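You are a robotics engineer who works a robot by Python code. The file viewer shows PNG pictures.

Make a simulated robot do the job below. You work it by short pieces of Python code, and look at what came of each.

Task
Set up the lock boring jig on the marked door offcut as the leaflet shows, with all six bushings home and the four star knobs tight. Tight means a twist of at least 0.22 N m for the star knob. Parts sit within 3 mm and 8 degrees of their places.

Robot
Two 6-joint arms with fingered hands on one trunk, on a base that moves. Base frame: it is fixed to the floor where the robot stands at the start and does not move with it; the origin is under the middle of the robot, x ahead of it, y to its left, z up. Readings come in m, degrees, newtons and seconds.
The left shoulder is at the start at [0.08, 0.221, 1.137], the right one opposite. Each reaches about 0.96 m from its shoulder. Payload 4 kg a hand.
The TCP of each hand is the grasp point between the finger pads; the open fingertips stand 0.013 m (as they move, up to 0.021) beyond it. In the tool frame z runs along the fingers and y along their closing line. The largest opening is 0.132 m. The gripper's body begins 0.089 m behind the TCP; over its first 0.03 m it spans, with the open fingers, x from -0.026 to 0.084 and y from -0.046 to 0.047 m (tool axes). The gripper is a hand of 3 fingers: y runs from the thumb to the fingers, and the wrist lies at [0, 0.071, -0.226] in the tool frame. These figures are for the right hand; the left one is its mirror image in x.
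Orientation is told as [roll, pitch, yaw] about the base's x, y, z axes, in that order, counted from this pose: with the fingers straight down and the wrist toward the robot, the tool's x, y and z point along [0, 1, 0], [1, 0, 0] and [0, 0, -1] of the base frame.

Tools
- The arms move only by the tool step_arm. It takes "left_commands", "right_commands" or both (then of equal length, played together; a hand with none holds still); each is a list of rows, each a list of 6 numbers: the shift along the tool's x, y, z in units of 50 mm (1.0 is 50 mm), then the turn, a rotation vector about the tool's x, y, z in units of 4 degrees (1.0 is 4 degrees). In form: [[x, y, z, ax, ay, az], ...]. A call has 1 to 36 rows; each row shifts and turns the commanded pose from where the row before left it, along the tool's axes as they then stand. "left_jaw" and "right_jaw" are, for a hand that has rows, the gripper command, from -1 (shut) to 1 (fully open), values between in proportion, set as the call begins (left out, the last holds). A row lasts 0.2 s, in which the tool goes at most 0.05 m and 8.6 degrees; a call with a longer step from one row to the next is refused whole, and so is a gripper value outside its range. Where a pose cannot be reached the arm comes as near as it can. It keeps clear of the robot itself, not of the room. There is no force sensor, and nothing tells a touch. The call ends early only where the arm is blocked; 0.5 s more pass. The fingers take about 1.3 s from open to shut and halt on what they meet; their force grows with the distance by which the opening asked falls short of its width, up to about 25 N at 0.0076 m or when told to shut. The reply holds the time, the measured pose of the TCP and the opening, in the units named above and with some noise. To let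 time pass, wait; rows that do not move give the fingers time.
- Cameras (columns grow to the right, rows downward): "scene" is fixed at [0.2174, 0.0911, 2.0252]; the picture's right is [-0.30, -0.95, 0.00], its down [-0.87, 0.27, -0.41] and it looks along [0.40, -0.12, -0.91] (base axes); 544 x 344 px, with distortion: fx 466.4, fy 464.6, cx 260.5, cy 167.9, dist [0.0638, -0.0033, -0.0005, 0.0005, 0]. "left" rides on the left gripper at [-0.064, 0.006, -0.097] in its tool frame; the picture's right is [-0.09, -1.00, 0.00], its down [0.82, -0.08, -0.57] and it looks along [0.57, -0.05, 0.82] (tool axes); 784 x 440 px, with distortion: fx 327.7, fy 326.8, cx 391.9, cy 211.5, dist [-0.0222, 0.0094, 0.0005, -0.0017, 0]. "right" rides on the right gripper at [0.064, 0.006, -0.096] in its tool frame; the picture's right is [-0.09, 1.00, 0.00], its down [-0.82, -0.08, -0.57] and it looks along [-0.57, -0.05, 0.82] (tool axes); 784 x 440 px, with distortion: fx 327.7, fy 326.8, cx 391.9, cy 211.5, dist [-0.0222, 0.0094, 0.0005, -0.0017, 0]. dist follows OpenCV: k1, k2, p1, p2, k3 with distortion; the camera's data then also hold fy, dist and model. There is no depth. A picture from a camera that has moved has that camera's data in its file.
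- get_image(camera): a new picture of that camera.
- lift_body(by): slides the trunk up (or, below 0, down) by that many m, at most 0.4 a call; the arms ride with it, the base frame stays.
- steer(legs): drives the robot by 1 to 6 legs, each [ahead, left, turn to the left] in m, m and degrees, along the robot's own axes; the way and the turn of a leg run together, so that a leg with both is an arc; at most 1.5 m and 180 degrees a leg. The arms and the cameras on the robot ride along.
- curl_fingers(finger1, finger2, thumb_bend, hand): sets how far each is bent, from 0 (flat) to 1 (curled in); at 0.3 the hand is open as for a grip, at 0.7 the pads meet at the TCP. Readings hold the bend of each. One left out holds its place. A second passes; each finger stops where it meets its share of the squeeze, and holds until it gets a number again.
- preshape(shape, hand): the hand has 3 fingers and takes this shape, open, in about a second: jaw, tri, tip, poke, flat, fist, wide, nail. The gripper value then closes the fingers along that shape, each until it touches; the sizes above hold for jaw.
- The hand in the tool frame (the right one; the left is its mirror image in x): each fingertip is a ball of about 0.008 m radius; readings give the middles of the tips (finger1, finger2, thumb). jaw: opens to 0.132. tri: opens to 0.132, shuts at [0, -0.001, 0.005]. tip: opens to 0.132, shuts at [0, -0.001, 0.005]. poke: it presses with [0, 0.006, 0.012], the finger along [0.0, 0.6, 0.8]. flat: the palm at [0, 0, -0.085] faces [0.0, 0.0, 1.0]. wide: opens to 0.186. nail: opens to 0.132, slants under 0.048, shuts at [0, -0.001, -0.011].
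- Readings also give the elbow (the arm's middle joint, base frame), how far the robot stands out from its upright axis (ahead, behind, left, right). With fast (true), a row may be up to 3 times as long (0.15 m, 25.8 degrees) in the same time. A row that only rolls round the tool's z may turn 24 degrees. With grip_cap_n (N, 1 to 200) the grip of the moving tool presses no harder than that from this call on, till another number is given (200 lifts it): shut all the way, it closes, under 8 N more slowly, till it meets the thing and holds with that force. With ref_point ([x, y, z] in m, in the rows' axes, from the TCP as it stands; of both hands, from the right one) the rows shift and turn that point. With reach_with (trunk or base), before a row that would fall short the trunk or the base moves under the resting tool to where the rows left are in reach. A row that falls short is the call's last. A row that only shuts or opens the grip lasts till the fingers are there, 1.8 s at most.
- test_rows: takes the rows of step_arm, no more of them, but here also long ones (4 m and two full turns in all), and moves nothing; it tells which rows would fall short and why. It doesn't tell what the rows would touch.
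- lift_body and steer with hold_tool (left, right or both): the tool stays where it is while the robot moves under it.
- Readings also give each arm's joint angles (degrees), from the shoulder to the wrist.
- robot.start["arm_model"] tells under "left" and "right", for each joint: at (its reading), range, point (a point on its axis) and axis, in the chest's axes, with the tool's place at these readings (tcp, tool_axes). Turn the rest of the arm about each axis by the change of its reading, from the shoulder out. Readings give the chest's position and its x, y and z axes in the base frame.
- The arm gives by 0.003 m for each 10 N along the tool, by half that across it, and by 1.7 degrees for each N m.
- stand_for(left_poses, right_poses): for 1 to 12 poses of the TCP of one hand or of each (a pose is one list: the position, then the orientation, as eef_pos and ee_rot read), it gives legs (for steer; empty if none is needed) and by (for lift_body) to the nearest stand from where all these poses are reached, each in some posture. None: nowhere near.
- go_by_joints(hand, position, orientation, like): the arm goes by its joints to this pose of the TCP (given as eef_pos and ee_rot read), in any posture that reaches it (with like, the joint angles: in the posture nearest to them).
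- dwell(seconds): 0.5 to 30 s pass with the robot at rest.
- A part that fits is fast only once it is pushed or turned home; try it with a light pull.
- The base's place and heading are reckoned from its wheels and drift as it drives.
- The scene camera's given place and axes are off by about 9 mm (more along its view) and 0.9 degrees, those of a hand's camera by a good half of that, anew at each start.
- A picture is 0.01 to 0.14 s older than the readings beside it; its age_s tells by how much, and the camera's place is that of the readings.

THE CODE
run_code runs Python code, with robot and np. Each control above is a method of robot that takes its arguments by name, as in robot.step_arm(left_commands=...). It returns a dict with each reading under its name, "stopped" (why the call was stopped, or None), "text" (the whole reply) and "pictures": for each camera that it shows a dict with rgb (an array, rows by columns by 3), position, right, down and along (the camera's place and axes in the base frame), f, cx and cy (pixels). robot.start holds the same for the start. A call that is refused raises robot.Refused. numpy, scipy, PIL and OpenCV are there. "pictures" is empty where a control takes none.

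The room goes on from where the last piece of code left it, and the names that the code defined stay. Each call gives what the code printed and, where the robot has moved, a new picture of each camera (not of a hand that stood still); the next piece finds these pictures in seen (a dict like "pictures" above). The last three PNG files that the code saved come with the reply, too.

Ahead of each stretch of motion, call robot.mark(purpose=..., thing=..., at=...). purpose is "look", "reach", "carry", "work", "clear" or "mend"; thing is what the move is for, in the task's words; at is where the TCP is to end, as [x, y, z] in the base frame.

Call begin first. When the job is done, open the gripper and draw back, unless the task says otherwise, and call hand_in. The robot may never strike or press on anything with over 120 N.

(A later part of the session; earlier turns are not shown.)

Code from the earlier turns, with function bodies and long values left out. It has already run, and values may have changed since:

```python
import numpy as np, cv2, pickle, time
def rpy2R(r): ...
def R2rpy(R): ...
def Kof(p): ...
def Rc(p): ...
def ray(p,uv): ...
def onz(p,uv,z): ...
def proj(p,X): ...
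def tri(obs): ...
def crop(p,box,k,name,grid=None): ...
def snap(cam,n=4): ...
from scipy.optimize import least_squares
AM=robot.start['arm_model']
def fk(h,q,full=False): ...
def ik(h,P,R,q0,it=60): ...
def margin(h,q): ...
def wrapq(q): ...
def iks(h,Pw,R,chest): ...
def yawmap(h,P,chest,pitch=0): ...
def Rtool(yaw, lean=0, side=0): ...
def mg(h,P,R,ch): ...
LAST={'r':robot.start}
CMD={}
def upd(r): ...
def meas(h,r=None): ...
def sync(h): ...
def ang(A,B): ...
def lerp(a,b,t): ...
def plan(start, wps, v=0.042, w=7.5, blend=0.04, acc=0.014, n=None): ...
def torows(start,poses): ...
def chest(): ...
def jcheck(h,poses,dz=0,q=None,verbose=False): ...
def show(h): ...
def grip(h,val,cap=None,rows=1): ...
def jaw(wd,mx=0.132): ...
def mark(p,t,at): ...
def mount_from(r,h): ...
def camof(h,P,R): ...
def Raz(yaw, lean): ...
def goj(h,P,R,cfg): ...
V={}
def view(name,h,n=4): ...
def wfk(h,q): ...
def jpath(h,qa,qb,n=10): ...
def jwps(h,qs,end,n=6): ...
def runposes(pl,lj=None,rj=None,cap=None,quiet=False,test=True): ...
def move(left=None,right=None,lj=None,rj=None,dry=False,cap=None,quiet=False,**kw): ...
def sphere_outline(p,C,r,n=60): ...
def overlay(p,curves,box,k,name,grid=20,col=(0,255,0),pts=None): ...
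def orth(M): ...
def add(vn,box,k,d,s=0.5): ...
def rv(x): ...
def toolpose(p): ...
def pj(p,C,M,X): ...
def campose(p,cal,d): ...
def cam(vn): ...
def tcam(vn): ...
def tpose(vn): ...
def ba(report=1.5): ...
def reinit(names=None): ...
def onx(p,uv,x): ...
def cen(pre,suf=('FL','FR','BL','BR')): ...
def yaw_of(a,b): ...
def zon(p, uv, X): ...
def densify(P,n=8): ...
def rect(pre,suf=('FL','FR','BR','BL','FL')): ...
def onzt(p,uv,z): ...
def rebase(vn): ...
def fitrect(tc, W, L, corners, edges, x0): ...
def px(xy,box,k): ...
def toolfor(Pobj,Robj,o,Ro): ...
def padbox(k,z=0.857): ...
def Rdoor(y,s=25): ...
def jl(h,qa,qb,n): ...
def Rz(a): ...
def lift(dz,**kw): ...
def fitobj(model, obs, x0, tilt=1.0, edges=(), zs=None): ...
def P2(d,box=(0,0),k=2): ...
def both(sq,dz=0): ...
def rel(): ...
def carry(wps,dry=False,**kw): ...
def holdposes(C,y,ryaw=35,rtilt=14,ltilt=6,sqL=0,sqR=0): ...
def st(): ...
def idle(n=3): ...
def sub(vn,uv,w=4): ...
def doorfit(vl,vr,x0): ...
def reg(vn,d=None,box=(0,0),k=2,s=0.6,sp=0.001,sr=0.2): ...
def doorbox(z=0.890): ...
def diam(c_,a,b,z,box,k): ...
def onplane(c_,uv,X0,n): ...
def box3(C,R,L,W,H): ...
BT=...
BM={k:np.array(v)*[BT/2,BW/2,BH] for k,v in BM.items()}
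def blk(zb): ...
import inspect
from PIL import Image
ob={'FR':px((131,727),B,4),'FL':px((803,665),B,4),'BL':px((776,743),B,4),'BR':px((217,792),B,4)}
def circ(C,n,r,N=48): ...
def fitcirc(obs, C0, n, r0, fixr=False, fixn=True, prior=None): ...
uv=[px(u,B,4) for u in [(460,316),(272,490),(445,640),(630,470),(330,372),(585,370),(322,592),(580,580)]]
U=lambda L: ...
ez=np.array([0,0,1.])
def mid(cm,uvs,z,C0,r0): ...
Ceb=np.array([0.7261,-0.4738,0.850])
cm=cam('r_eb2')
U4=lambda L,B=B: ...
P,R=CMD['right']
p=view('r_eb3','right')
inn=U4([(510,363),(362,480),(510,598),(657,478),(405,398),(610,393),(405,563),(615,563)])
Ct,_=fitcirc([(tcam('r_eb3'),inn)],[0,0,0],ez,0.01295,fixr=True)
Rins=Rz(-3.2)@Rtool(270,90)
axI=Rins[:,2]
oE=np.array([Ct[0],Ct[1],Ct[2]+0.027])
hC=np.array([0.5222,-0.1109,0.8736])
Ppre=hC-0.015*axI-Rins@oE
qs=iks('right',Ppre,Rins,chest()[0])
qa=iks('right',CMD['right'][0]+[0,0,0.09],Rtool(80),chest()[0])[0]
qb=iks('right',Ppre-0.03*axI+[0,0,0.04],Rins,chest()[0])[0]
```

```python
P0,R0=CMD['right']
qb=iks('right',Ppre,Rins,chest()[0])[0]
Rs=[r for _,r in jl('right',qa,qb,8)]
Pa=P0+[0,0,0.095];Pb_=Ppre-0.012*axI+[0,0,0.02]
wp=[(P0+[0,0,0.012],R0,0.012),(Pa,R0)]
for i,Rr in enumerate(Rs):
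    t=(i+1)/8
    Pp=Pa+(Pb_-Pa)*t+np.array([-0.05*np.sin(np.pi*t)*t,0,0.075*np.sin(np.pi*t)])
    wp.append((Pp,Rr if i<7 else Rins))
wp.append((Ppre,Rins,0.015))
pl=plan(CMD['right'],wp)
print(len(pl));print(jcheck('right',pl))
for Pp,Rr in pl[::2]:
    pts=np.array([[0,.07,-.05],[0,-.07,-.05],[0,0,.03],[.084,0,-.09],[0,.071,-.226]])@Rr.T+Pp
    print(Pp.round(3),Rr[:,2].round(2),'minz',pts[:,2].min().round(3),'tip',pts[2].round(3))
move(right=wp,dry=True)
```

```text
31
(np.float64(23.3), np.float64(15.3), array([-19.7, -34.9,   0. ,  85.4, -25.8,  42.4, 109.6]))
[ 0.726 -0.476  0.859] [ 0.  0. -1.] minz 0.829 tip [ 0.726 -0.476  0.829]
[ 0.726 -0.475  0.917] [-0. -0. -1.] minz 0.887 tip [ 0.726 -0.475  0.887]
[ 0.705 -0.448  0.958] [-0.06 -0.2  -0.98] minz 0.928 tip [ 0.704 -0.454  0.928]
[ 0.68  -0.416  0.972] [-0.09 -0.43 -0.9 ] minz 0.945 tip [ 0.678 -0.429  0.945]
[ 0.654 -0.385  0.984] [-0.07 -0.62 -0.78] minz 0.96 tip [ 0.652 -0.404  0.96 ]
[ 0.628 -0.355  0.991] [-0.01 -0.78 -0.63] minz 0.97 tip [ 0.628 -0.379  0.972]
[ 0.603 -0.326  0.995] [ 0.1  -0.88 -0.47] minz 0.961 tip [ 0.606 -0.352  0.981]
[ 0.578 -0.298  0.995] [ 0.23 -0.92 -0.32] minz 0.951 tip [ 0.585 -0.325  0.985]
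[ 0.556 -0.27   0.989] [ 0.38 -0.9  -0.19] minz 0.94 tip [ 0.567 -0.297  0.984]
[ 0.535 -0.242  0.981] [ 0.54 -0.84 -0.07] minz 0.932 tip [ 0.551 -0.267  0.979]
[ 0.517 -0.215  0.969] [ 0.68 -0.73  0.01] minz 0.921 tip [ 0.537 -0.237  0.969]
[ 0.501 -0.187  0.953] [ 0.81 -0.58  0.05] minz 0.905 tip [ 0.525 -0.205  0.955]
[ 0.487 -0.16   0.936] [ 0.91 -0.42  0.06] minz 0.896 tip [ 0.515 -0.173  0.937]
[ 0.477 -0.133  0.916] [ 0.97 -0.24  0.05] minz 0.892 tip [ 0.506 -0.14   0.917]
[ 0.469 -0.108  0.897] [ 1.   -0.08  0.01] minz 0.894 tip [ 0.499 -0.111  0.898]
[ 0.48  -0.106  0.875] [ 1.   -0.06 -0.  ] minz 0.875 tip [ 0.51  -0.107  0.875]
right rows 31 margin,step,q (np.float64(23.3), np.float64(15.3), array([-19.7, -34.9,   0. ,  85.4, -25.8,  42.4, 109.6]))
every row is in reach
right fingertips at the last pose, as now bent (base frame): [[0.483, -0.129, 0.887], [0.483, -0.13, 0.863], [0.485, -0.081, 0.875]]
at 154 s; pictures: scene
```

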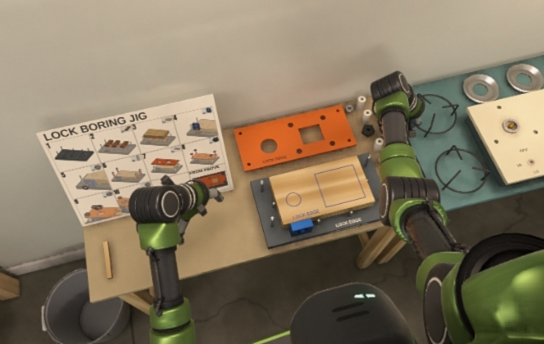

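```python
mark('carry','edge bushing',Ppre)
move(right=wp)
p=view('r_ei','right')
Image.fromarray(p['rgb']).resize((1568,880),Image.LANCZOS).save('a.png')
```

```text
right t 160.2 P [ 0.4794 -0.1045  0.8739] rpy [90.1, 0.0, -93.3] w 0.03 err mm [-0.2  1.3 -1. ] deg [-79.9   4.5  -0.2] q [-21.1, -34.9, 0.0, 85.3, -23.6, 42.3, 108.0] chest [0.1195, 0.0387, 1.4503]
at 160 s; pictures: scene, right, a.png
```

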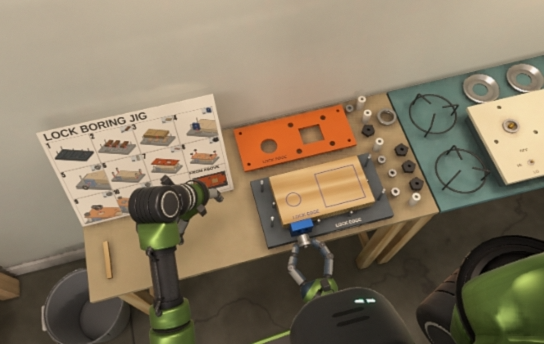

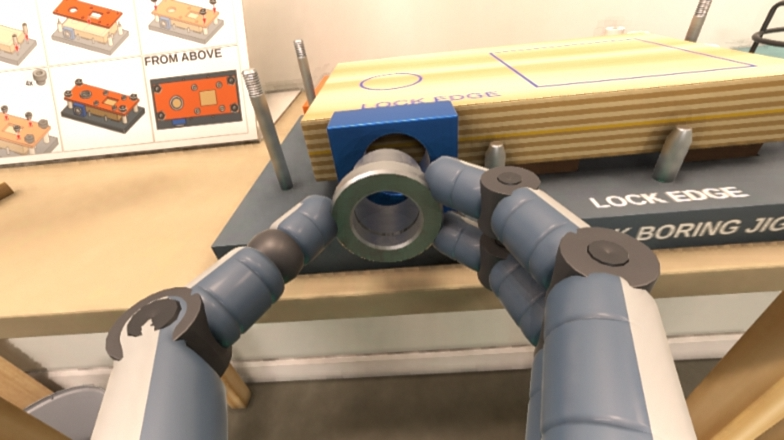

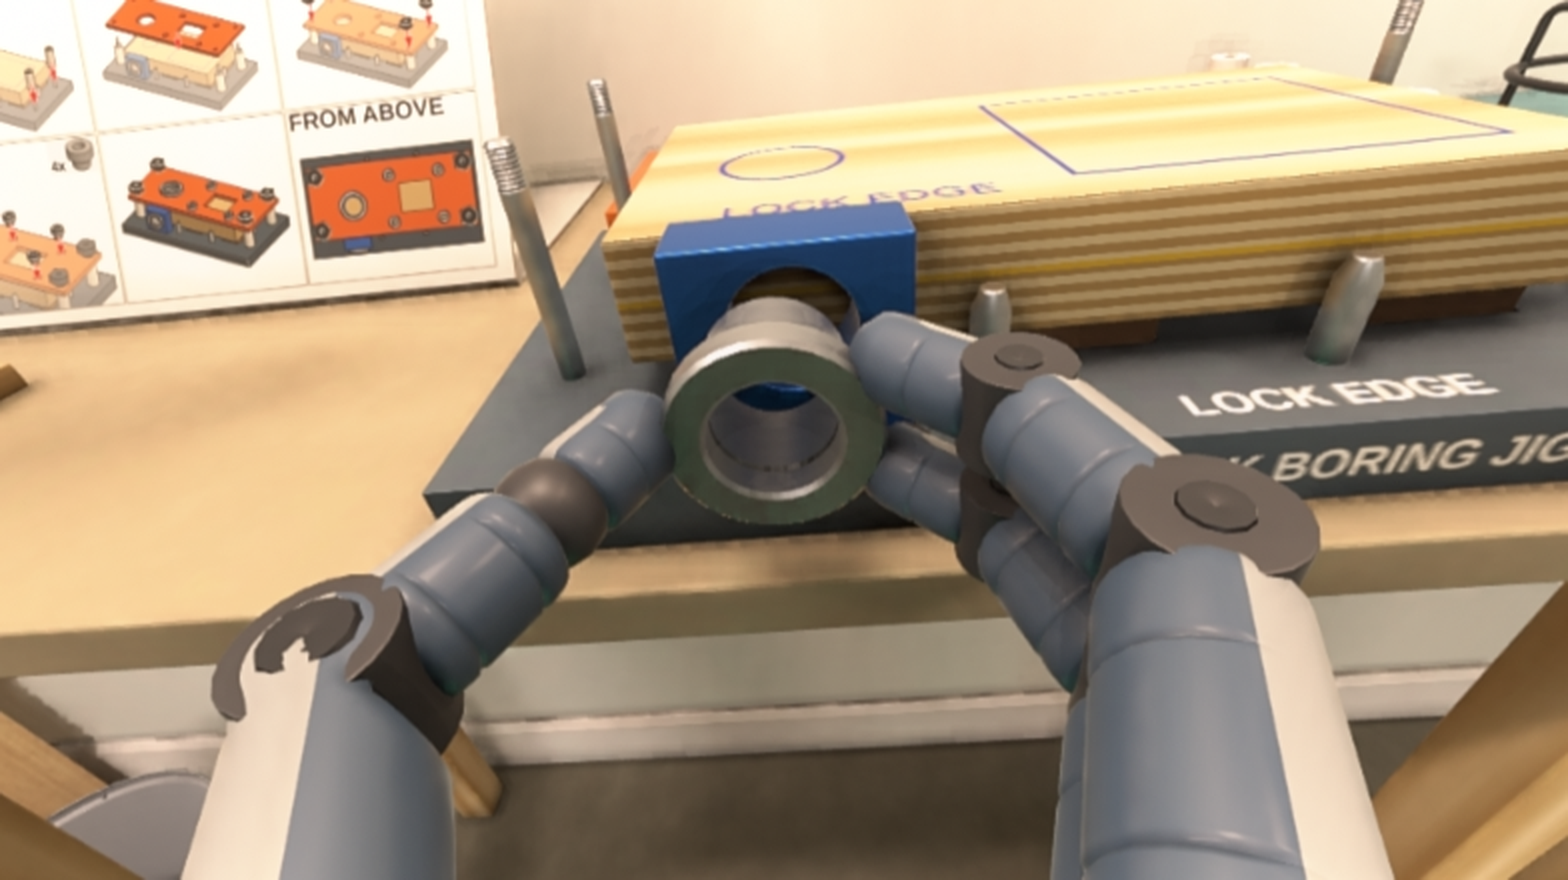

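```python
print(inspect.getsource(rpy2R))
R0=np.array([[0,1,0],[1,0,0],[0,0,-1.]])
import types
gl=set()
for n_,f in list(globals().items()):
    if isinstance(f,types.FunctionType) and f.__globals__ is globals():
        def walk(co):
            gl.update(co.co_names)
            for c_ in co.co_consts:
                if isinstance(c_,types.CodeType): walk(c_)
        walk(f.__code__)
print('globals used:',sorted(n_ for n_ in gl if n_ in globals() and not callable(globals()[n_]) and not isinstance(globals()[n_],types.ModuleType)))
show('right')
p=view('r_ei','right')
crop(p,(310,85,490,275),6,'a.png',10)
```

```text
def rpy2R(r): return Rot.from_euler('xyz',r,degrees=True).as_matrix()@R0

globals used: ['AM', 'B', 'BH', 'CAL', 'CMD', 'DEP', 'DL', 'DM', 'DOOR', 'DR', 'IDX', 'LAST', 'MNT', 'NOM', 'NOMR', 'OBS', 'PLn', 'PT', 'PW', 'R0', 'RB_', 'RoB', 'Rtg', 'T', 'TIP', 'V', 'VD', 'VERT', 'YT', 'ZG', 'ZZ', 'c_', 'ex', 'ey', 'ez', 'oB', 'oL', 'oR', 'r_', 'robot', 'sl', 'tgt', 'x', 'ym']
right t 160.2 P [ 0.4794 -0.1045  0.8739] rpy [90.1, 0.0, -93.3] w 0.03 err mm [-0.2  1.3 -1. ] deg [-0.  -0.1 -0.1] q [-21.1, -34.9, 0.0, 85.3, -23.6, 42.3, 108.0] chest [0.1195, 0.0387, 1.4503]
at 160 s; pictures: a.png
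```

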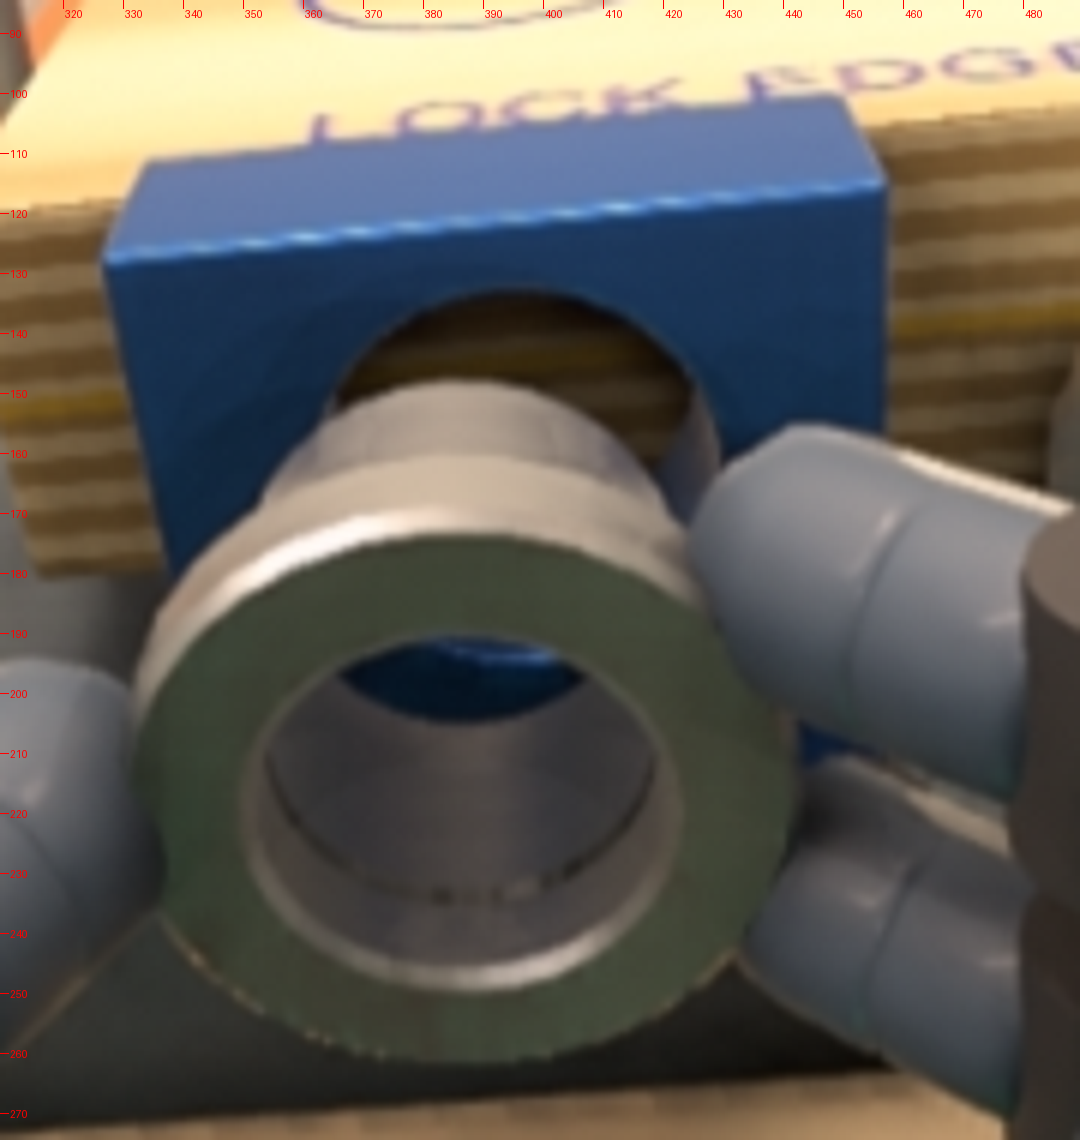

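```python
reg('r_ei',{'stFL':(498,146),'stBL':(596,83),'sbFL':(573,372),'bFL':(425,494),'pinFL':(993,290),'pinFR':(1369,260)},s=0.7)
cm=cam('r_ei');B6=(310,85);U6=lambda L:[px(u,B6,6) for u in L]
ob2={k_:px(u,B6,6) for k_,u in {'FL':(101,259),'FR':(888,180),'BL':(147,160),'BR':(841,94)}.items()}
Pb,Rb=fitobj(BM,[(cm,ob2),(cam('r_b2'),ob)],[0.5325,-0.1113,0.894,0,0,np.radians(-3.6)],tilt=1.0)
uvh=U6([(515,286),(345,385),(420,312),(620,312),(690,372),(720,450),(520,655)])
hC,hr=fitcirc([(cm,uvh),(cam('r_b2'),uv)],hC,Rb[:,0],0.016)
print('face',Pb+Rb@np.array([-BT/2,0,-0.021]))
Tp,TR=tpose('r_ei')
inn=U6([(465,631),(238,815),(465,993),(686,810),(300,690),(620,683),(300,935),(630,935)])
C1,_=fitcirc([(cm,inn)],Tp,TR[:,2],0.01295,fixr=True)
nose=U6([(460,377),(340,410),(280,470),(580,410),(650,475)])
boreend=U6([(338,672),(400,712),(465,724),(530,712),(588,677)])
for Ln in [0.027,0.0285]:
    def res(x):
        n=TR[:,2];C=C1+Ln*n+x[0]*TR[:,0]+x[1]*TR[:,1];r=[]
        for L_,rr in((nose,x[2]),(boreend,0.012)):
            for u in L_:
                d=ray(cm,u)[0];o=cm['position'];X=o+d*((C-o)@n)/(d@n);r.append(np.linalg.norm(X-C)-rr)
        return np.array(r)*1000
    s=least_squares(res,[0,0,0.015],x_scale=1e-3);print(Ln,s.x*1000,s.fun.round(2))
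print(Tp,C1,TR.T@(C1-Tp),TR.T@(hC-C1))
```

```text
reg r_ei [0.7 1.8 1.7] [0.02 0.14 0.06] {'sbFL': [1.0, 1.2], 'bFL': [-1.3, -0.2]}
obj [ 0.5335 -0.1115  0.8947] [ 0.03 -0.31 -2.48] max res 2.9
circ [ 0.5243 -0.1112  0.8731] D 31.8 res mm 0.74
face [ 0.5231 -0.1111  0.8736]
circ [ 0.4791 -0.1053  0.8753] D 25.9 res mm 0.15
0.027 [ 0.8159 -0.2034 14.7482] [ 0.13  0.11 -0.12 -0.05 -0.07 -0.17  0.06  0.15  0.04 -0.09]
0.0285 [-0.2141 -0.3291 15.0681] [ 0.17  0.12 -0.15 -0.03 -0.11 -0.13  0.06  0.14  0.03 -0.06]
[ 0.4801 -0.1026  0.8755] [ 0.4791 -0.1053  0.8753] [-0.0002  0.0028 -0.0009] [-0.0022  0.0034  0.0454]
at 160 s; pictures: none, as the robot has not moved
```

```python
rebase('r_ei')
hC=np.array([0.5233,-0.1111,0.8735])
oE=TR.T@(C1-Tp)+np.array([0.0002,-0.0003,0.028])
Rins=Rz(-2.9)@Rtool(270,90);axI=Rins[:,2]
Pn=hC-0.003*axI-Rins@oE
print(Pn,Tp)
move(right=[(Pn-0.004*axI,Rins,0.008),(Pn,Rins,0.004)],blend=0.003)
p=view('r_ei2','right')
crop(p,(310,85,490,275),6,'a.png',10)
```

```text
[ 0.4934 -0.1071  0.8735] [ 0.4801 -0.1026  0.8755]
right t 162.1 P [ 0.4922 -0.1095  0.8722] rpy [89.8, -0.3, -92.8] w 0.03 err mm [-1.2 -2.4 -1.3] deg [-0.3  0.2  0.1] q [-10.9, -33.6, 0.0, 84.9, -38.6, 45.4, 119.0] chest [0.1191, 0.039, 1.4503]
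at 162 s; pictures: scene, right, a.png
```

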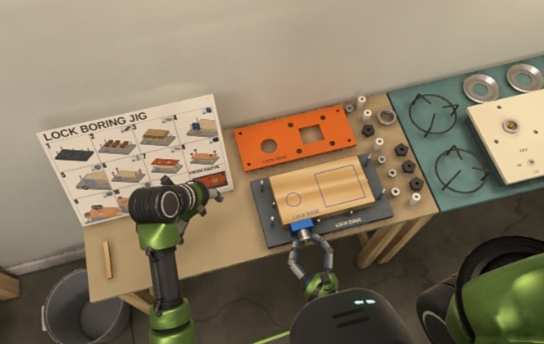

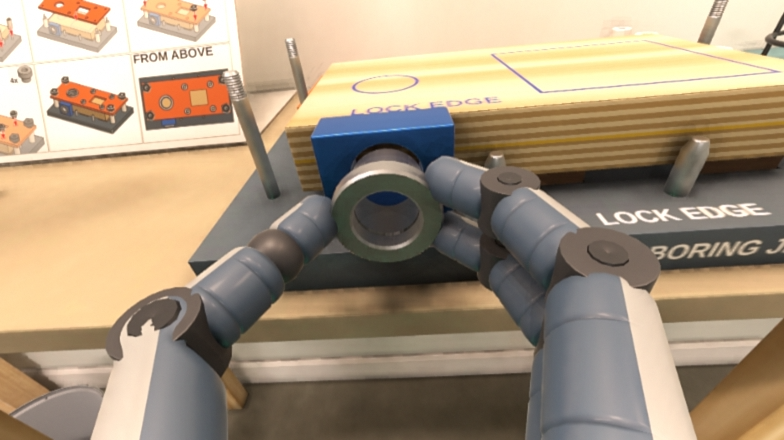

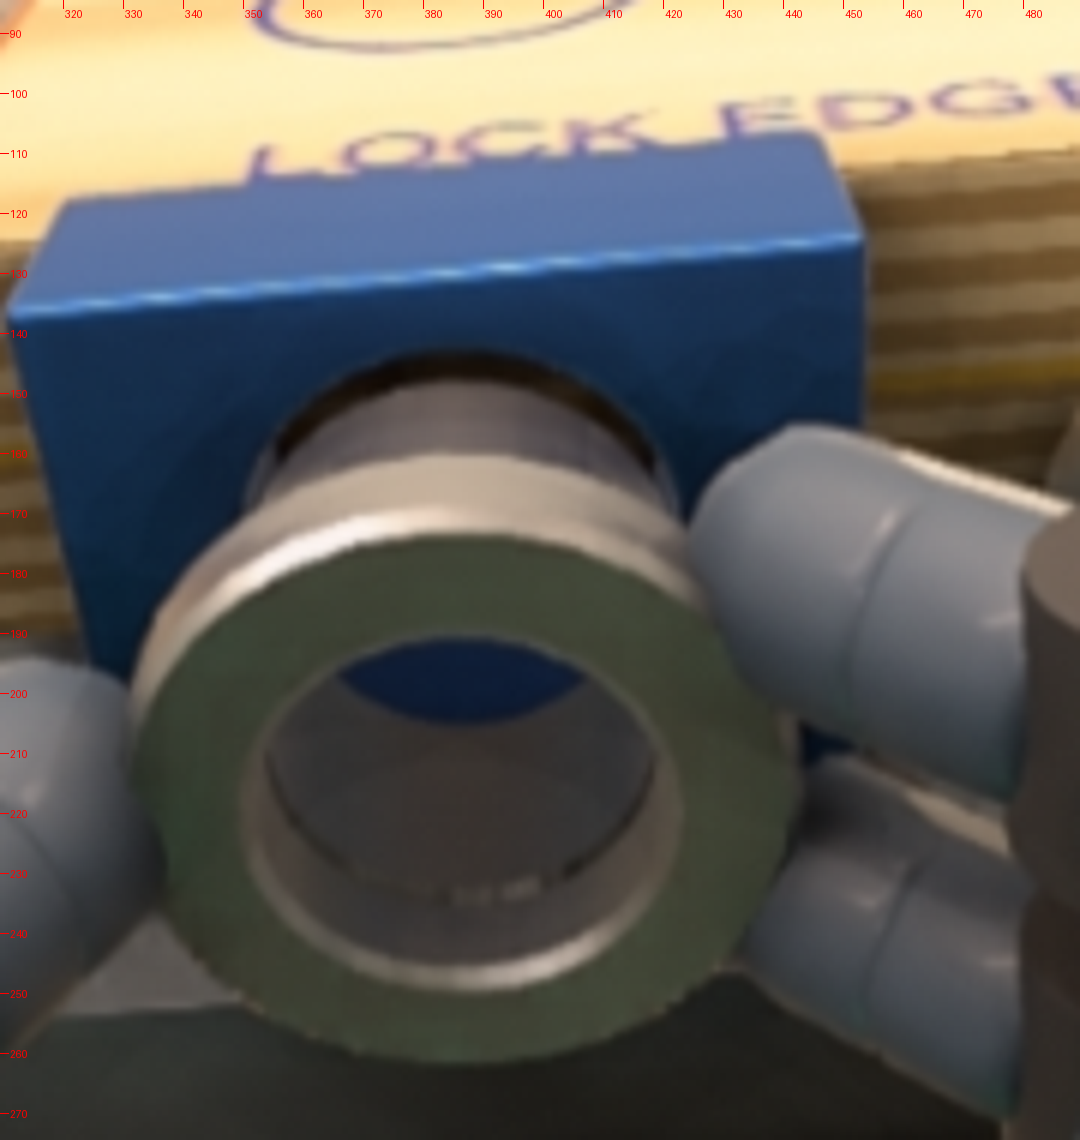

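```python
P,R=CMD['right']
P1=P+[0,0,0.0003]+0.0155*axI
move(right=[(P1,R,0.005)])
p=view('r_ei3','right')
crop(p,(290,85,490,275),5,'a.png',10)
```

```text
right t 163.5 P [ 0.5076 -0.1101  0.8738] rpy [90.0, -0.2, -92.8] w 0.0255 err mm [-1.2 -2.2  0. ] deg [-0.2  0.   0.1] q [-8.1, -32.2, 0.0, 84.7, -42.7, 45.9, 122.4] chest [0.1177, 0.0396, 1.4503]
at 163 s; pictures: scene, right, a.png
```

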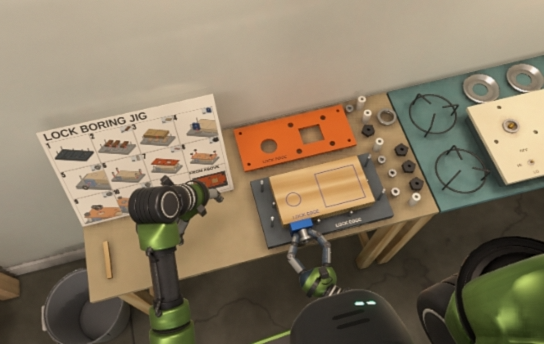

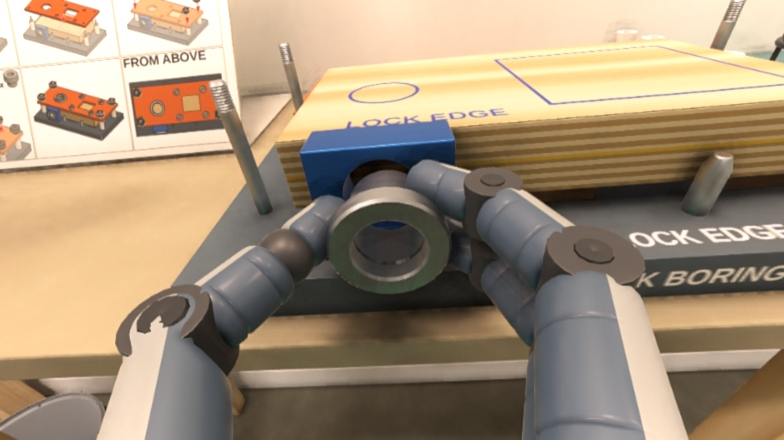

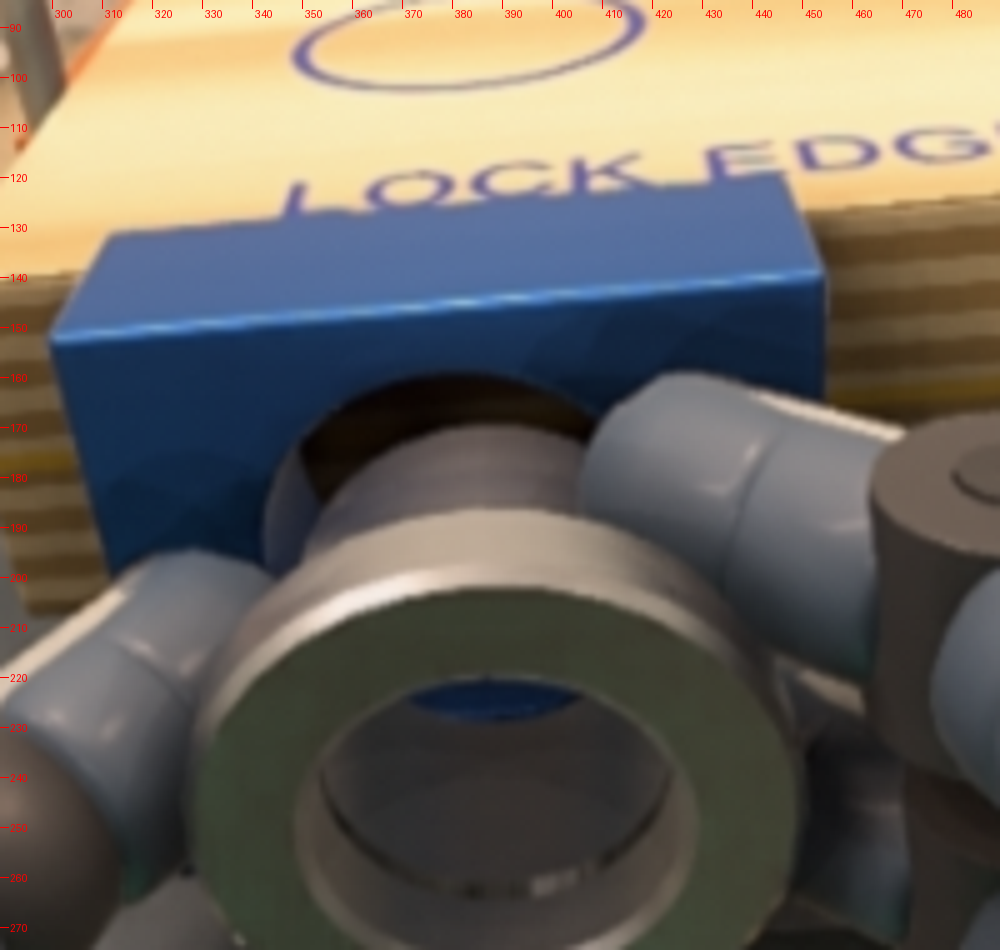

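```python
print(LAST['r']['right_fingertips'])
p=V['r_ei3'];crop(p,(290,110,490,310),5,'a.png',10)
Image.fromarray(p['rgb']).resize((1568,880),Image.LANCZOS).save('b.png')
Image.fromarray(V['r_ei2']['rgb']).resize((1568,880),Image.LANCZOS).save('c.png')
```

```text
[[0.0117, 0.0171, 0.0041], [-0.0121, 0.0199, 0.0038], [0.0007, -0.0198, 0.0028]]
at 163 s; pictures: a.png, b.png, c.png
```

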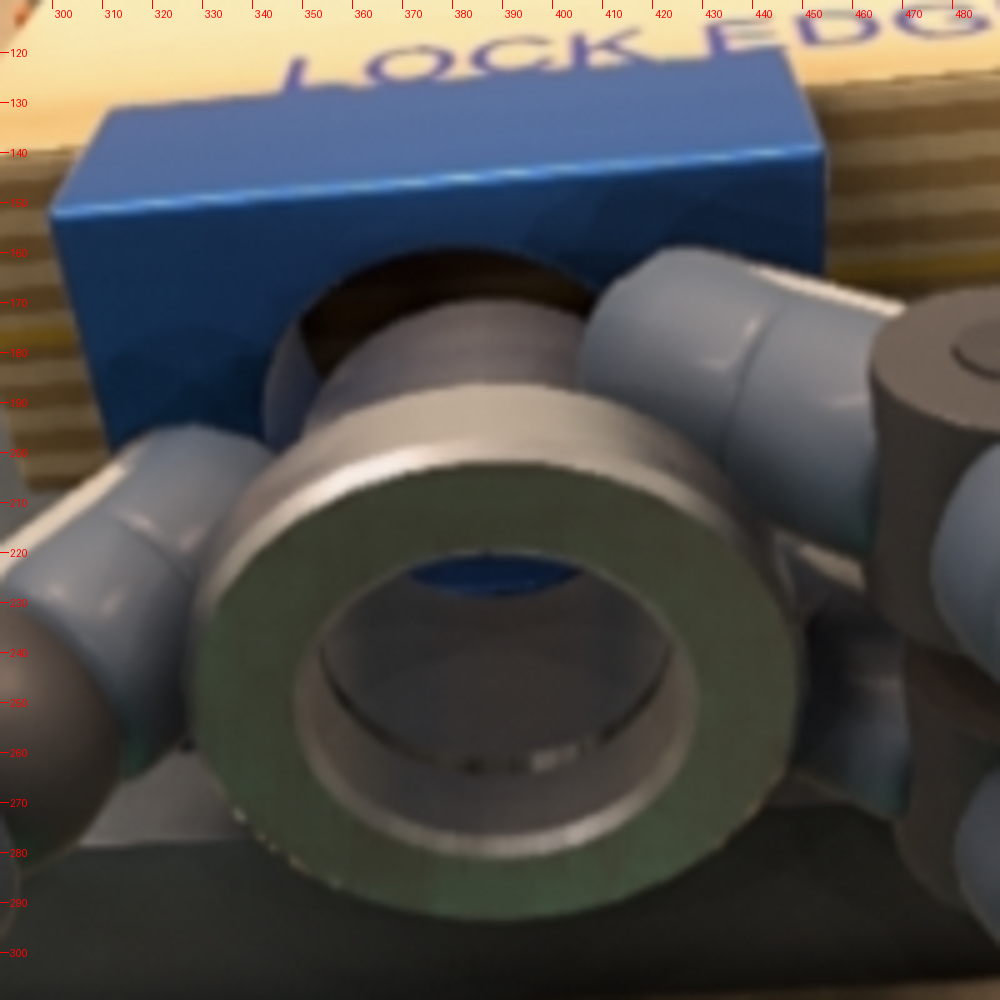

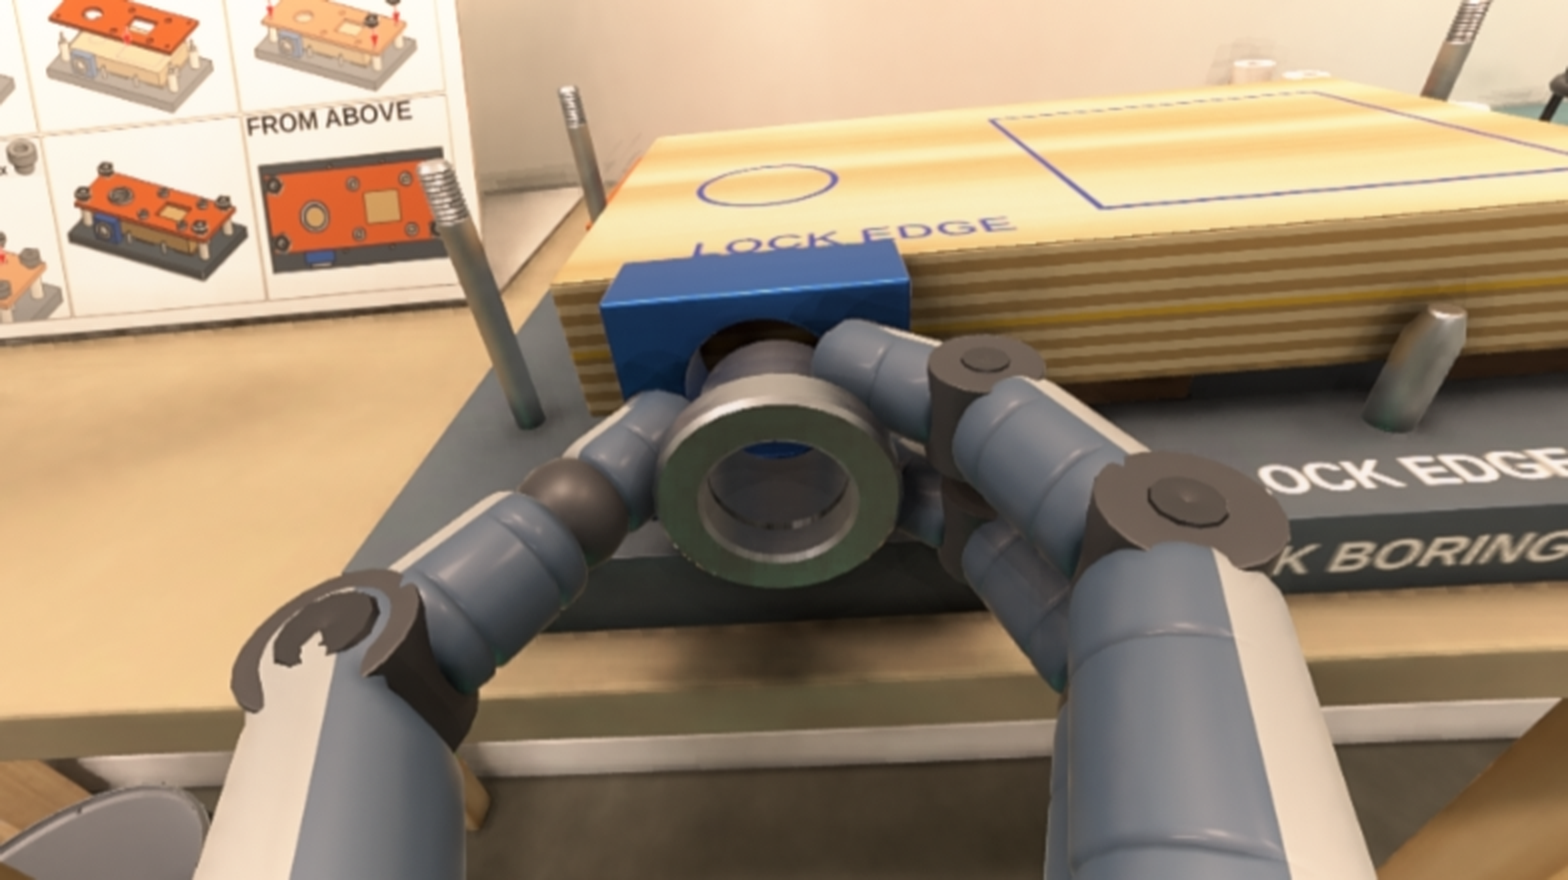

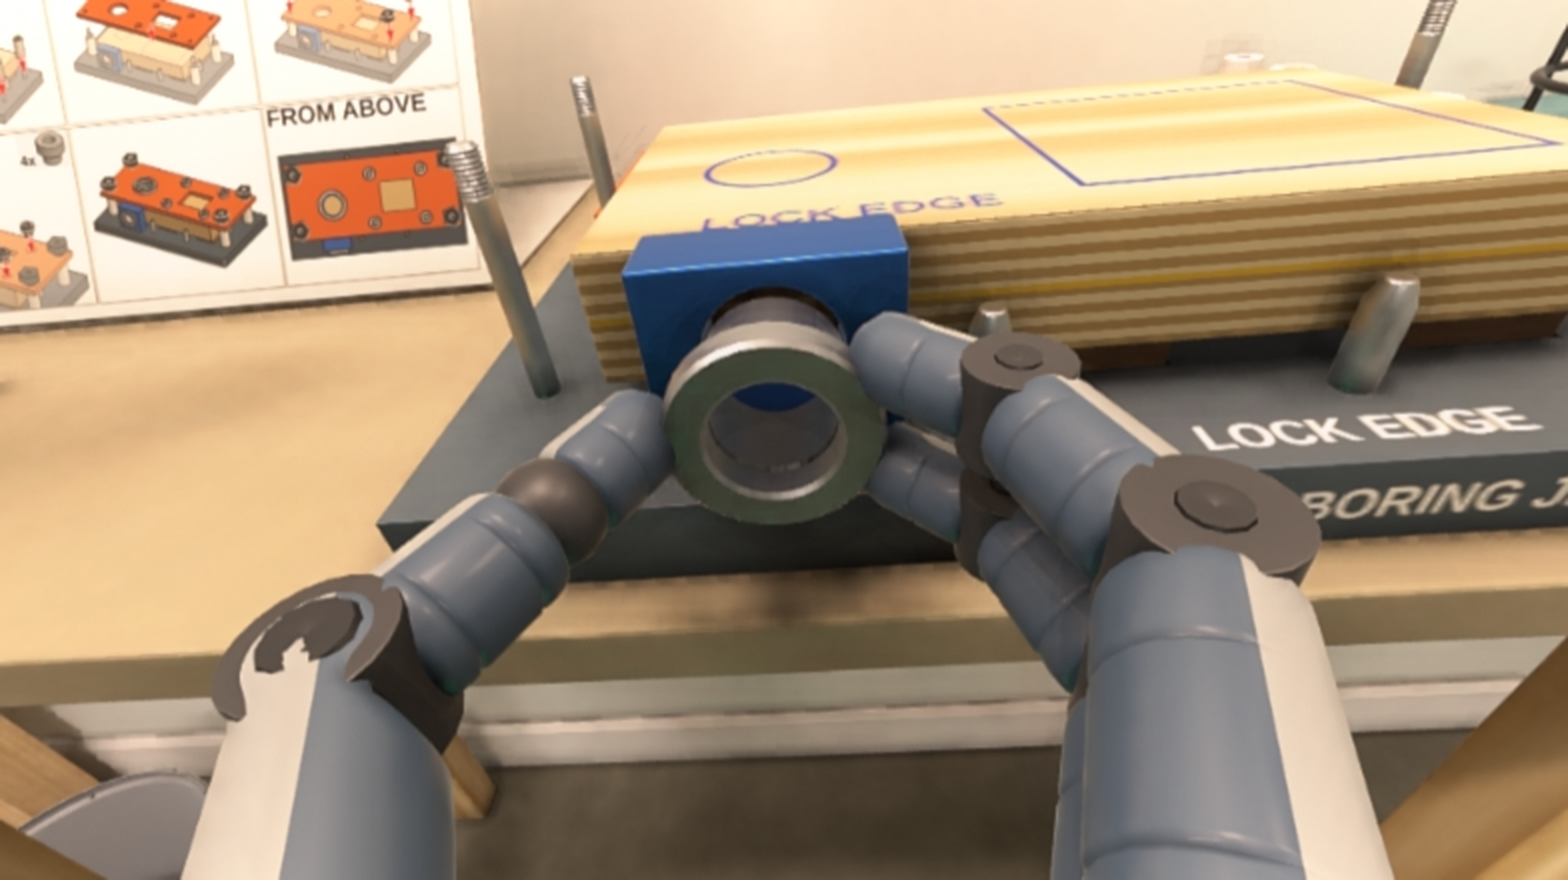

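```python
def ringres(cm,C,n,r,uvs):
    out=[]
    for u in uvs:
        d=ray(cm,np.array(u,float))[0];o=cm['position'];X=o+d*((C-o)@n)/(d@n)
        Y=C+(X-C)/np.linalg.norm(X-C)*r
        # pixel distance along image normal
        t=np.cross(n,Y-C);t/=np.linalg.norm(t)
        a=np.array(proj(cm,Y)).ravel();b=np.array(proj(cm,Y+t*1e-4)).ravel()-a;b/=np.linalg.norm(b)
        e=np.array(u)-a;out.append(e[0]*b[1]-e[1]*b[0])
    return out
U5=lambda L:[px(u,(290,110),5) for u in L]
O3={'in':U5([(490,547),(293,710),(490,859),(702,700),(350,605),(635,600),(360,812),(635,808)]),
    'out':U5([(490,461),(195,690),(490,922),(803,690),(280,535),(710,530),(290,858),(700,855)]),
    'fb':U5([(490,382),(360,405),(620,405)]),
    'nose':U5([(490,298),(400,316),(330,375),(570,314)]),
    'bend':U5([(408,574),(450,591),(495,598),(545,590),(583,572)])}
O2={'in':inn,'out':U6([(465,533),(135,790),(465,1063),(800,780),(230,612),(690,612),(240,985),(690,990)]),'fb':U6([(465,453),(330,473),(600,474)]),'nose':nose,'bend':boreend}
Bq=(260,100)
O1={'in':U4([(470,350),(327,465),(475,584),(616,467),(370,384),(570,380),(370,550),(580,548)]),'out':U4([(470,281),(255,470),(475,634),(688,470),(320,574),(630,582)]),'fb':U4([(475,236)]),'nose':U4([(475,187),(400,207),(550,207)]),'bend':U4([(400,374),(440,400),(482,409),(525,400),(558,382)])}
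O0={'in':[px(u,(325,100),6) for u in [(355,229),(181,380),(355,545),(528,378),(232,275),(480,275),(235,497),(475,497)]],'bend':[px(u,(325,100),6) for u in [(237,290),(290,345),(360,367),(430,352),(484,308)]],'nose':[px(u,(325,100),6) for u in [(355,68),(280,85)]]}
def bres(cm,C,n,d,O):
    Ln,tf,rin,rout,rfl,rb,rbore=d;r=[]
    for k_,(zz,rr) in {'in':(0,rin),'out':(0,rout),'fb':(tf,rfl),'nose':(Ln,rb),'bend':(Ln,rbore)}.items():
        if k_ in O: r+=ringres(cm,C+zz*n,n,rr,O[k_])
    return r
def nrm(a,b): v=np.array([a,b,1.]);return v/np.linalg.norm(v)
c0,c1,t2,t3=cam('r_eb'),cam('r_eb2'),tcam('r_ei2'),tcam('r_ei3')
def res(x):
    d=x[:7];Cw=np.array([x[7],x[8],0.8216+d[0]])
    r=bres(c0,Cw,-ez,d,O0)+bres(c1,Cw,-ez,d,O1)+bres(t2,x[9:12],nrm(*x[12:14]),d,O2)+bres(t3,x[14:17],nrm(*x[17:19]),d,O3)
    return np.r_[r,(d[4]-d[3]-0.0007)/0.0003,(d[2]-d[6]-0.0008)/0.0003]
s=least_squares(res,[.028,.008,.013,.019,.02,.015,.012,.7265,-.474,0,.003,0,0,0,0,.003,-.012,0,0],x_scale=1e-3)
print('dims',(s.x[:7]*1000).round(2),s.x[7:9]);print('ei2',(s.x[9:12]*1000).round(1),np.degrees(s.x[12:14]).round(1));print('ei3',(s.x[14:17]*1000).round(1),np.degrees(s.x[17:19]).round(1),'rms',s.fun.std().round(2),np.abs(s.fun).max().round(2))
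DEB=s.x[:7].copy();xs=s.x.copy()
reg('r_ei2',{'stFL':(461,148),'stBL':(580,80),'sbFL':(545,391),'bFL':(376,524),'pinFR':(1402,283)},s=0.7)
reg('r_ei3',{'stFL':(434,167),'stBL':(568,90),'sbFL':(529,421),'pinFR':(1448,314)},s=0.7)
for vn,ob_,hv in [('r_ei2',{k_:px(u,(310,85),6) for k_,u in {'FL':(6,311),'FR':(866,235),'BL':(64,199),'BR':(819,130)}.items()},U6([(460,346),(350,378),(275,445),(247,505),(570,372),(650,440),(681,510)])),
               ('r_ei3',{k_:px(u,(290,110),5) for k_,u in {'FL':(48,211),'FR':(826,145),'BL':(109,109),'BR':(780,46)}.items()},U5([(460,247),(370,264),(300,320),(264,410),(550,262),(588,285)]))]:
    tc=tcam(vn)
    # block in tool frame
    Rbt=np.array([[0,0,1],[0,-1,0],[1,0,0.]])
    def rb(x):
        Rr=rv(x[3:6])@Rbt;r=[]
        for k_ in ob_: r+=list(np.ravel(proj(tc,x[:3]+Rr@(BM[k_]*[1,0.0556/0.0552,1])))-ob_[k_])
        r+=ringres(tc,x[:3]+Rr@np.array([-BT/2,0,x[6]]),Rr[:,0],x[7],hv)
        return np.r_[r,x[3:6]/np.radians(1.0),(x[6]+0.021)/0.0005]
    s=least_squares(rb,[0.021,0,0.04,0,0,0,-0.021,0.016],x_scale=1e-3);Rr=rv(s.x[3:6])@Rbt
    print(vn,'hole in tool',((s.x[:3]+Rr@np.array([-BT/2,0,s.x[6]]))*1000).round(1),'r',(s.x[7]*1000).round(2),s.x[6].round(4),np.degrees(s.x[3:6]).round(1),np.abs(s.fun).max().round(1))
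print('nose ei2',((xs[9:12]+DEB[0]*nrm(*xs[12:14]))*1000).round(1),'nose ei3',((xs[14:17]+DEB[0]*nrm(*xs[17:19]))*1000).round(1))
print(tpose('r_ei2')[0],tpose('r_ei3')[0])
```

```text
dims [28.16  7.95 12.76 18.94 19.67 14.97 11.85] [ 0.7259 -0.4737]
ei2 [ 0.   2.9 -1.1] [-0.2 -0.6]
ei3 [ -2.3   3.4 -14.2] [-1.1 -1. ] rms 0.53 1.51
reg r_ei2 [1.6 1.  1.4] [0.02 0.06 0.13] {'sbFL': [1.4, 0.0]}
reg r_ei3 [0.7 0.7 0.8] [-0.12 -0.03  0.2 ] {}
r_ei2 hole in tool [ 0.2  2.5 30.2] r 15.5 -0.0209 [0.1 0.1 0.1] 0.5
r_ei3 hole in tool [-0.7  0.8 17.5] r 15.65 -0.021 [ 0.2 -0.5  0.1] 0.5
nose ei2 [-0.1  2.6 27.1] nose ei3 [-2.8  2.9 13.9]
[ 0.4936 -0.1079  0.8739] [ 0.5074 -0.1094  0.8744]
at 163 s; pictures: none, as the robot has not moved
```

```python
P,R=CMD['right']
for tg in [(0.60,-0.12,0.905),(0.60,-0.2,0.905),(0.64,-0.2,0.905),(0.60,-0.28,0.905)]:
  for yaw in [230,250,267,285,300]:
    wp=[(P-0.02*axI+[0,0,0.01],R),(np.array([0.50,-0.12,0.95]),Rz((yaw-270)/3)@Rtool(270,60)),(np.array(tg)+[-0.01,0,0.05],Rtool(yaw,10)),(np.array(tg),Rtool(yaw))]
    pl=plan(CMD['right'],wp);print(tg,yaw,len(pl),jcheck('right',pl),mg('right',np.array(tg),Rtool(yaw),chest()[0]))
```

```text
(0.6, -0.12, 0.905) 230 17 (np.float64(-140.4), np.float64(57.2), array([  -1.3,   -2.8,    0. ,  108.4, -150.5,   78.5,  312.4])) ([13, 36], [[-1, -3, 108, -151, 79, -48], [-1, -3, 108, 30, -78, 132]])
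(0.6, -0.12, 0.905) 250 16 (np.float64(-122.6), np.float64(31.9), array([   0.6,    0.4,    0. ,  104.9, -142.7,   90. ,  294.6])) ([21, 25], [[1, 0, 105, -143, 90, -65], [1, 0, 105, 37, -90, 115]])
(0.6, -0.12, 0.905) 267 15 (np.float64(-109.1), np.float64(26.2), array([   1.2,    3.5,    0. ,  101.4, -139.3,  100.3,  281.1])) ([14, 14], [[1, 3, 101, -139, 100, -79], [1, 3, 101, 41, -100, 101]])
(0.6, -0.12, 0.905) 285 16 (np.float64(-95.3), np.float64(22.1), array([   0.8,    6.8,    0. ,   97.3, -138.6,  111.1,  267.3])) ([3, 3], [[1, 7, 97, -139, 111, -93], [1, 7, 97, 41, -111, 87]])
(0.6, -0.12, 0.905) 300 16 (np.float64(-83.7), np.float64(23.7), array([  -0.1,    9.4,    0. ,   94.1, -140.3,  119.5,  255.4])) ([-4, -4], [[0, 9, 94, -140, 119, -105], [0, 9, 94, 40, -119, 75]])
(0.6, -0.2, 0.905) 230 17 (np.float64(-130.0), np.float64(54.7), array([  11.3,   -1.7,    0. ,  107.3, -145.6,   84.9,  302. ])) ([18, 30], [[11, -2, 107, -146, 85, -58], [11, -2, 107, 34, -85, 122]])
(0.6, -0.2, 0.905) 250 16 (np.float64(-113.5), np.float64(31.9), array([  12.5,    1.8,    0. ,  103.4, -140.2,   97. ,  285.5])) ([18, 18], [[13, 2, 103, -140, 97, -74], [13, 2, 103, 40, -97, 106]])
(0.6, -0.2, 0.905) 267 15 (np.float64(-100.5), np.float64(26.2), array([  12.4,    5. ,    0. ,   99.7, -138.5,  107.3,  272.5])) ([7, 7], [[12, 5, 100, -138, 107, -88], [12, 5, 100, 42, -107, 92]])
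(0.6, -0.2, 0.905) 285 16 (np.float64(-86.5), np.float64(22.1), array([  11.5,    8.1,    0. ,   95.7, -139.6,  117.6,  258.5])) ([-2, -2], [[12, 8, 96, -140, 118, -102], [12, 8, 96, 40, -118, 78]])
(0.6, -0.2, 0.905) 300 16 (np.float64(-73.9), np.float64(23.7), array([  10.2,   10.5,    0. ,   92.7, -143. ,  125.5,  245.8])) ([-10, -10], [[10, 10, 93, -143, 125, -114], [10, 10, 93, 37, -125, 66]])
(0.64, -0.2, 0.905) 230 17 (np.float64(-130.4), np.float64(54.5), array([  10.2,    4.2,    0. ,  100.6, -145.9,   83.6,  302.4])) ([18, 31], [[10, 4, 101, -146, 84, -58], [10, 4, 101, 34, -84, 122]])
(0.64, -0.2, 0.905) 250 16 (np.float64(-113.6), np.float64(31.9), array([  11.3,    7.7,    0. ,   96.3, -140.4,   95.3,  285.6])) ([19, 19], [[11, 8, 96, -140, 95, -74], [11, 8, 96, 40, -95, 106]])
(0.64, -0.2, 0.905) 267 15 (np.float64(-100.3), np.float64(26.2), array([  11.3,   10.9,    0. ,   92.2, -138.8,  105.4,  272.3])) ([9, 9], [[11, 11, 92, -139, 105, -88], [11, 11, 92, 41, -105, 92]])
(0.64, -0.2, 0.905) 285 16 (np.float64(-86.0), np.float64(22.1), array([  10.5,   14.2,    0. ,   87.7, -140.1,  115.5,  257.9])) ([0, 0], [[11, 14, 88, -140, 116, -102], [11, 14, 88, 40, -116, 78]])
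(0.64, -0.2, 0.905) 300 16 (np.float64(-73.4), np.float64(23.7), array([   9.3,   16.6,    0. ,   84.3, -143.7,  123.2,  245. ])) ([-8, -8], [[9, 17, 84, -144, 123, -115], [9, 17, 84, 36, -123, 65]])
(0.6, -0.28, 0.905) 230 17 (np.float64(-120.7), np.float64(52.3), array([  22.9,    1.9,    0. ,  103.3, -142.2,   91.2,  292.7])) ([21, 23], [[23, 2, 103, -142, 91, -67], [23, 2, 103, 38, -91, 113]])
(0.6, -0.28, 0.905) 250 16 (np.float64(-105.0), np.float64(31.9), array([  23.3,    5.5,    0. ,   99. , -138.9,  103.3,  277. ])) ([11, 11], [[23, 6, 99, -139, 103, -83], [23, 5, 99, 41, -103, 97]])
(0.6, -0.28, 0.905) 267 15 (np.float64(-91.9), np.float64(26.2), array([  22.8,    8.6,    0. ,   95.1, -139. ,  113.3,  263.9])) ([1, 1], [[23, 9, 95, -139, 113, -96], [23, 9, 95, 41, -113, 84]])
(0.6, -0.28, 0.905) 285 16 (np.float64(-77.1), np.float64(22.1), array([  21.4,   11.6,    0. ,   91.2, -142.1,  123. ,  249.1])) ([-7, -7], [[21, 12, 91, -142, 123, -111], [21, 12, 91, 38, -123, 69]])
(0.6, -0.28, 0.905) 300 16 (np.float64(-63.3), np.float64(23.7), array([  19.9,   13.7,    0. ,   88.4, -147.4,  130. ,  235.2])) ([-15, -15], [[20, 14, 88, -147, 130, -125], [20, 14, 88, 33, -130, 55]])
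at 163 s; pictures: none, as the robot has not moved
```

```python
qn=np.array(LAST['r']['right_joint angles'])
def turnpath(Pa_,qa_,Pb__,qb_,Rend,bump,n=8):
    Rs=[r for _,r in jl('right',qa_,qb_,n)];wp=[]
    for i,Rr in enumerate(Rs):
        t=(i+1)/n;wp.append((Pa_+(Pb__-Pa_)*t+bump(t),Rr if i<n-1 else Rend))
    return wp
for tg in [(0.59,-0.15),(0.60,-0.2),(0.60,-0.25)]:
  for yaw in [110,125,140,150]:
    Pt=np.array([*tg,0.925]);Ra=R;Pa_=P-0.025*axI+[0,0,0.015]
    qa_=iks('right',Pa_,R,chest()[0])[0];qb_=iks('right',Pt,Rtool(yaw),chest()[0])[0]
    wp=[(Pa_,R)]+turnpath(Pa_,qa_,Pt,qb_,Rtool(yaw),lambda t:np.array([-0.03*np.sin(np.pi*t)*(1-t),0,0.07*np.sin(np.pi*t**0.8)]))
    pl=plan(CMD['right'],wp);print(tg,yaw,len(pl),jcheck('right',pl))
```

```text
(0.59, -0.15) 110 28 (np.float64(4.5), np.float64(20.6), array([-14.9,   1.4,   0. , 107.1, 139.3, 101.1,  74. ]))
(0.59, -0.15) 125 27 (np.float64(9.9), np.float64(22.8), array([-14.3,  -1.2,   0. , 110.2, 143. ,  92. ,  62.2]))
(0.59, -0.15) 140 26 (np.float64(14.6), np.float64(25.4), array([-12.9,  -3.7,   0. , 112.8, 148.9,  83.4,  49.2]))
(0.59, -0.15) 150 26 (np.float64(9.8), np.float64(26.7), array([-11.5,  -5. ,   0. , 114.2, 154.2,  78.3,  39.6]))
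(0.6, -0.2) 110 28 (np.float64(8.0), np.float64(20.7), array([ -7.3,   1.5,   0. , 107.1, 140.8,  96.4,  68.4]))
(0.6, -0.2) 125 27 (np.float64(13.1), np.float64(22.9), array([ -6.3,  -1.1,   0. , 110. , 145.6,  87.6,  56. ]))
(0.6, -0.2) 140 27 (np.float64(11.3), np.float64(24.5), array([ -4.5,  -3.3,   0. , 112.4, 152.7,  79.6,  42.3]))
(0.6, -0.2) 150 26 (np.float64(5.2), np.float64(27.0), array([ -2.9,  -4.5,   0. , 113.6, 158.8,  75.1,  32. ]))
(0.6, -0.25) 110 28 (np.float64(11.1), np.float64(20.8), array([  0.2,   1. ,   0. , 107.6, 142.8,  92.1,  62.7]))
(0.6, -0.25) 125 27 (np.float64(15.4), np.float64(23.2), array([  1.5,  -1.4,   0. , 110.3, 148.6,  83.6,  49.8]))
(0.6, -0.25) 140 27 (np.float64(7.2), np.float64(25.0), array([  3.6,  -3.4,   0. , 112.4, 156.8,  76.3,  35.1]))
(0.6, -0.25) 150 27 (np.float64(0.4), np.float64(26.3), array([  5.4,  -4.3,   0. , 113.4, 163.6,  72.6,  24.3]))
at 163 s; pictures: none, as the robot has not moved
```

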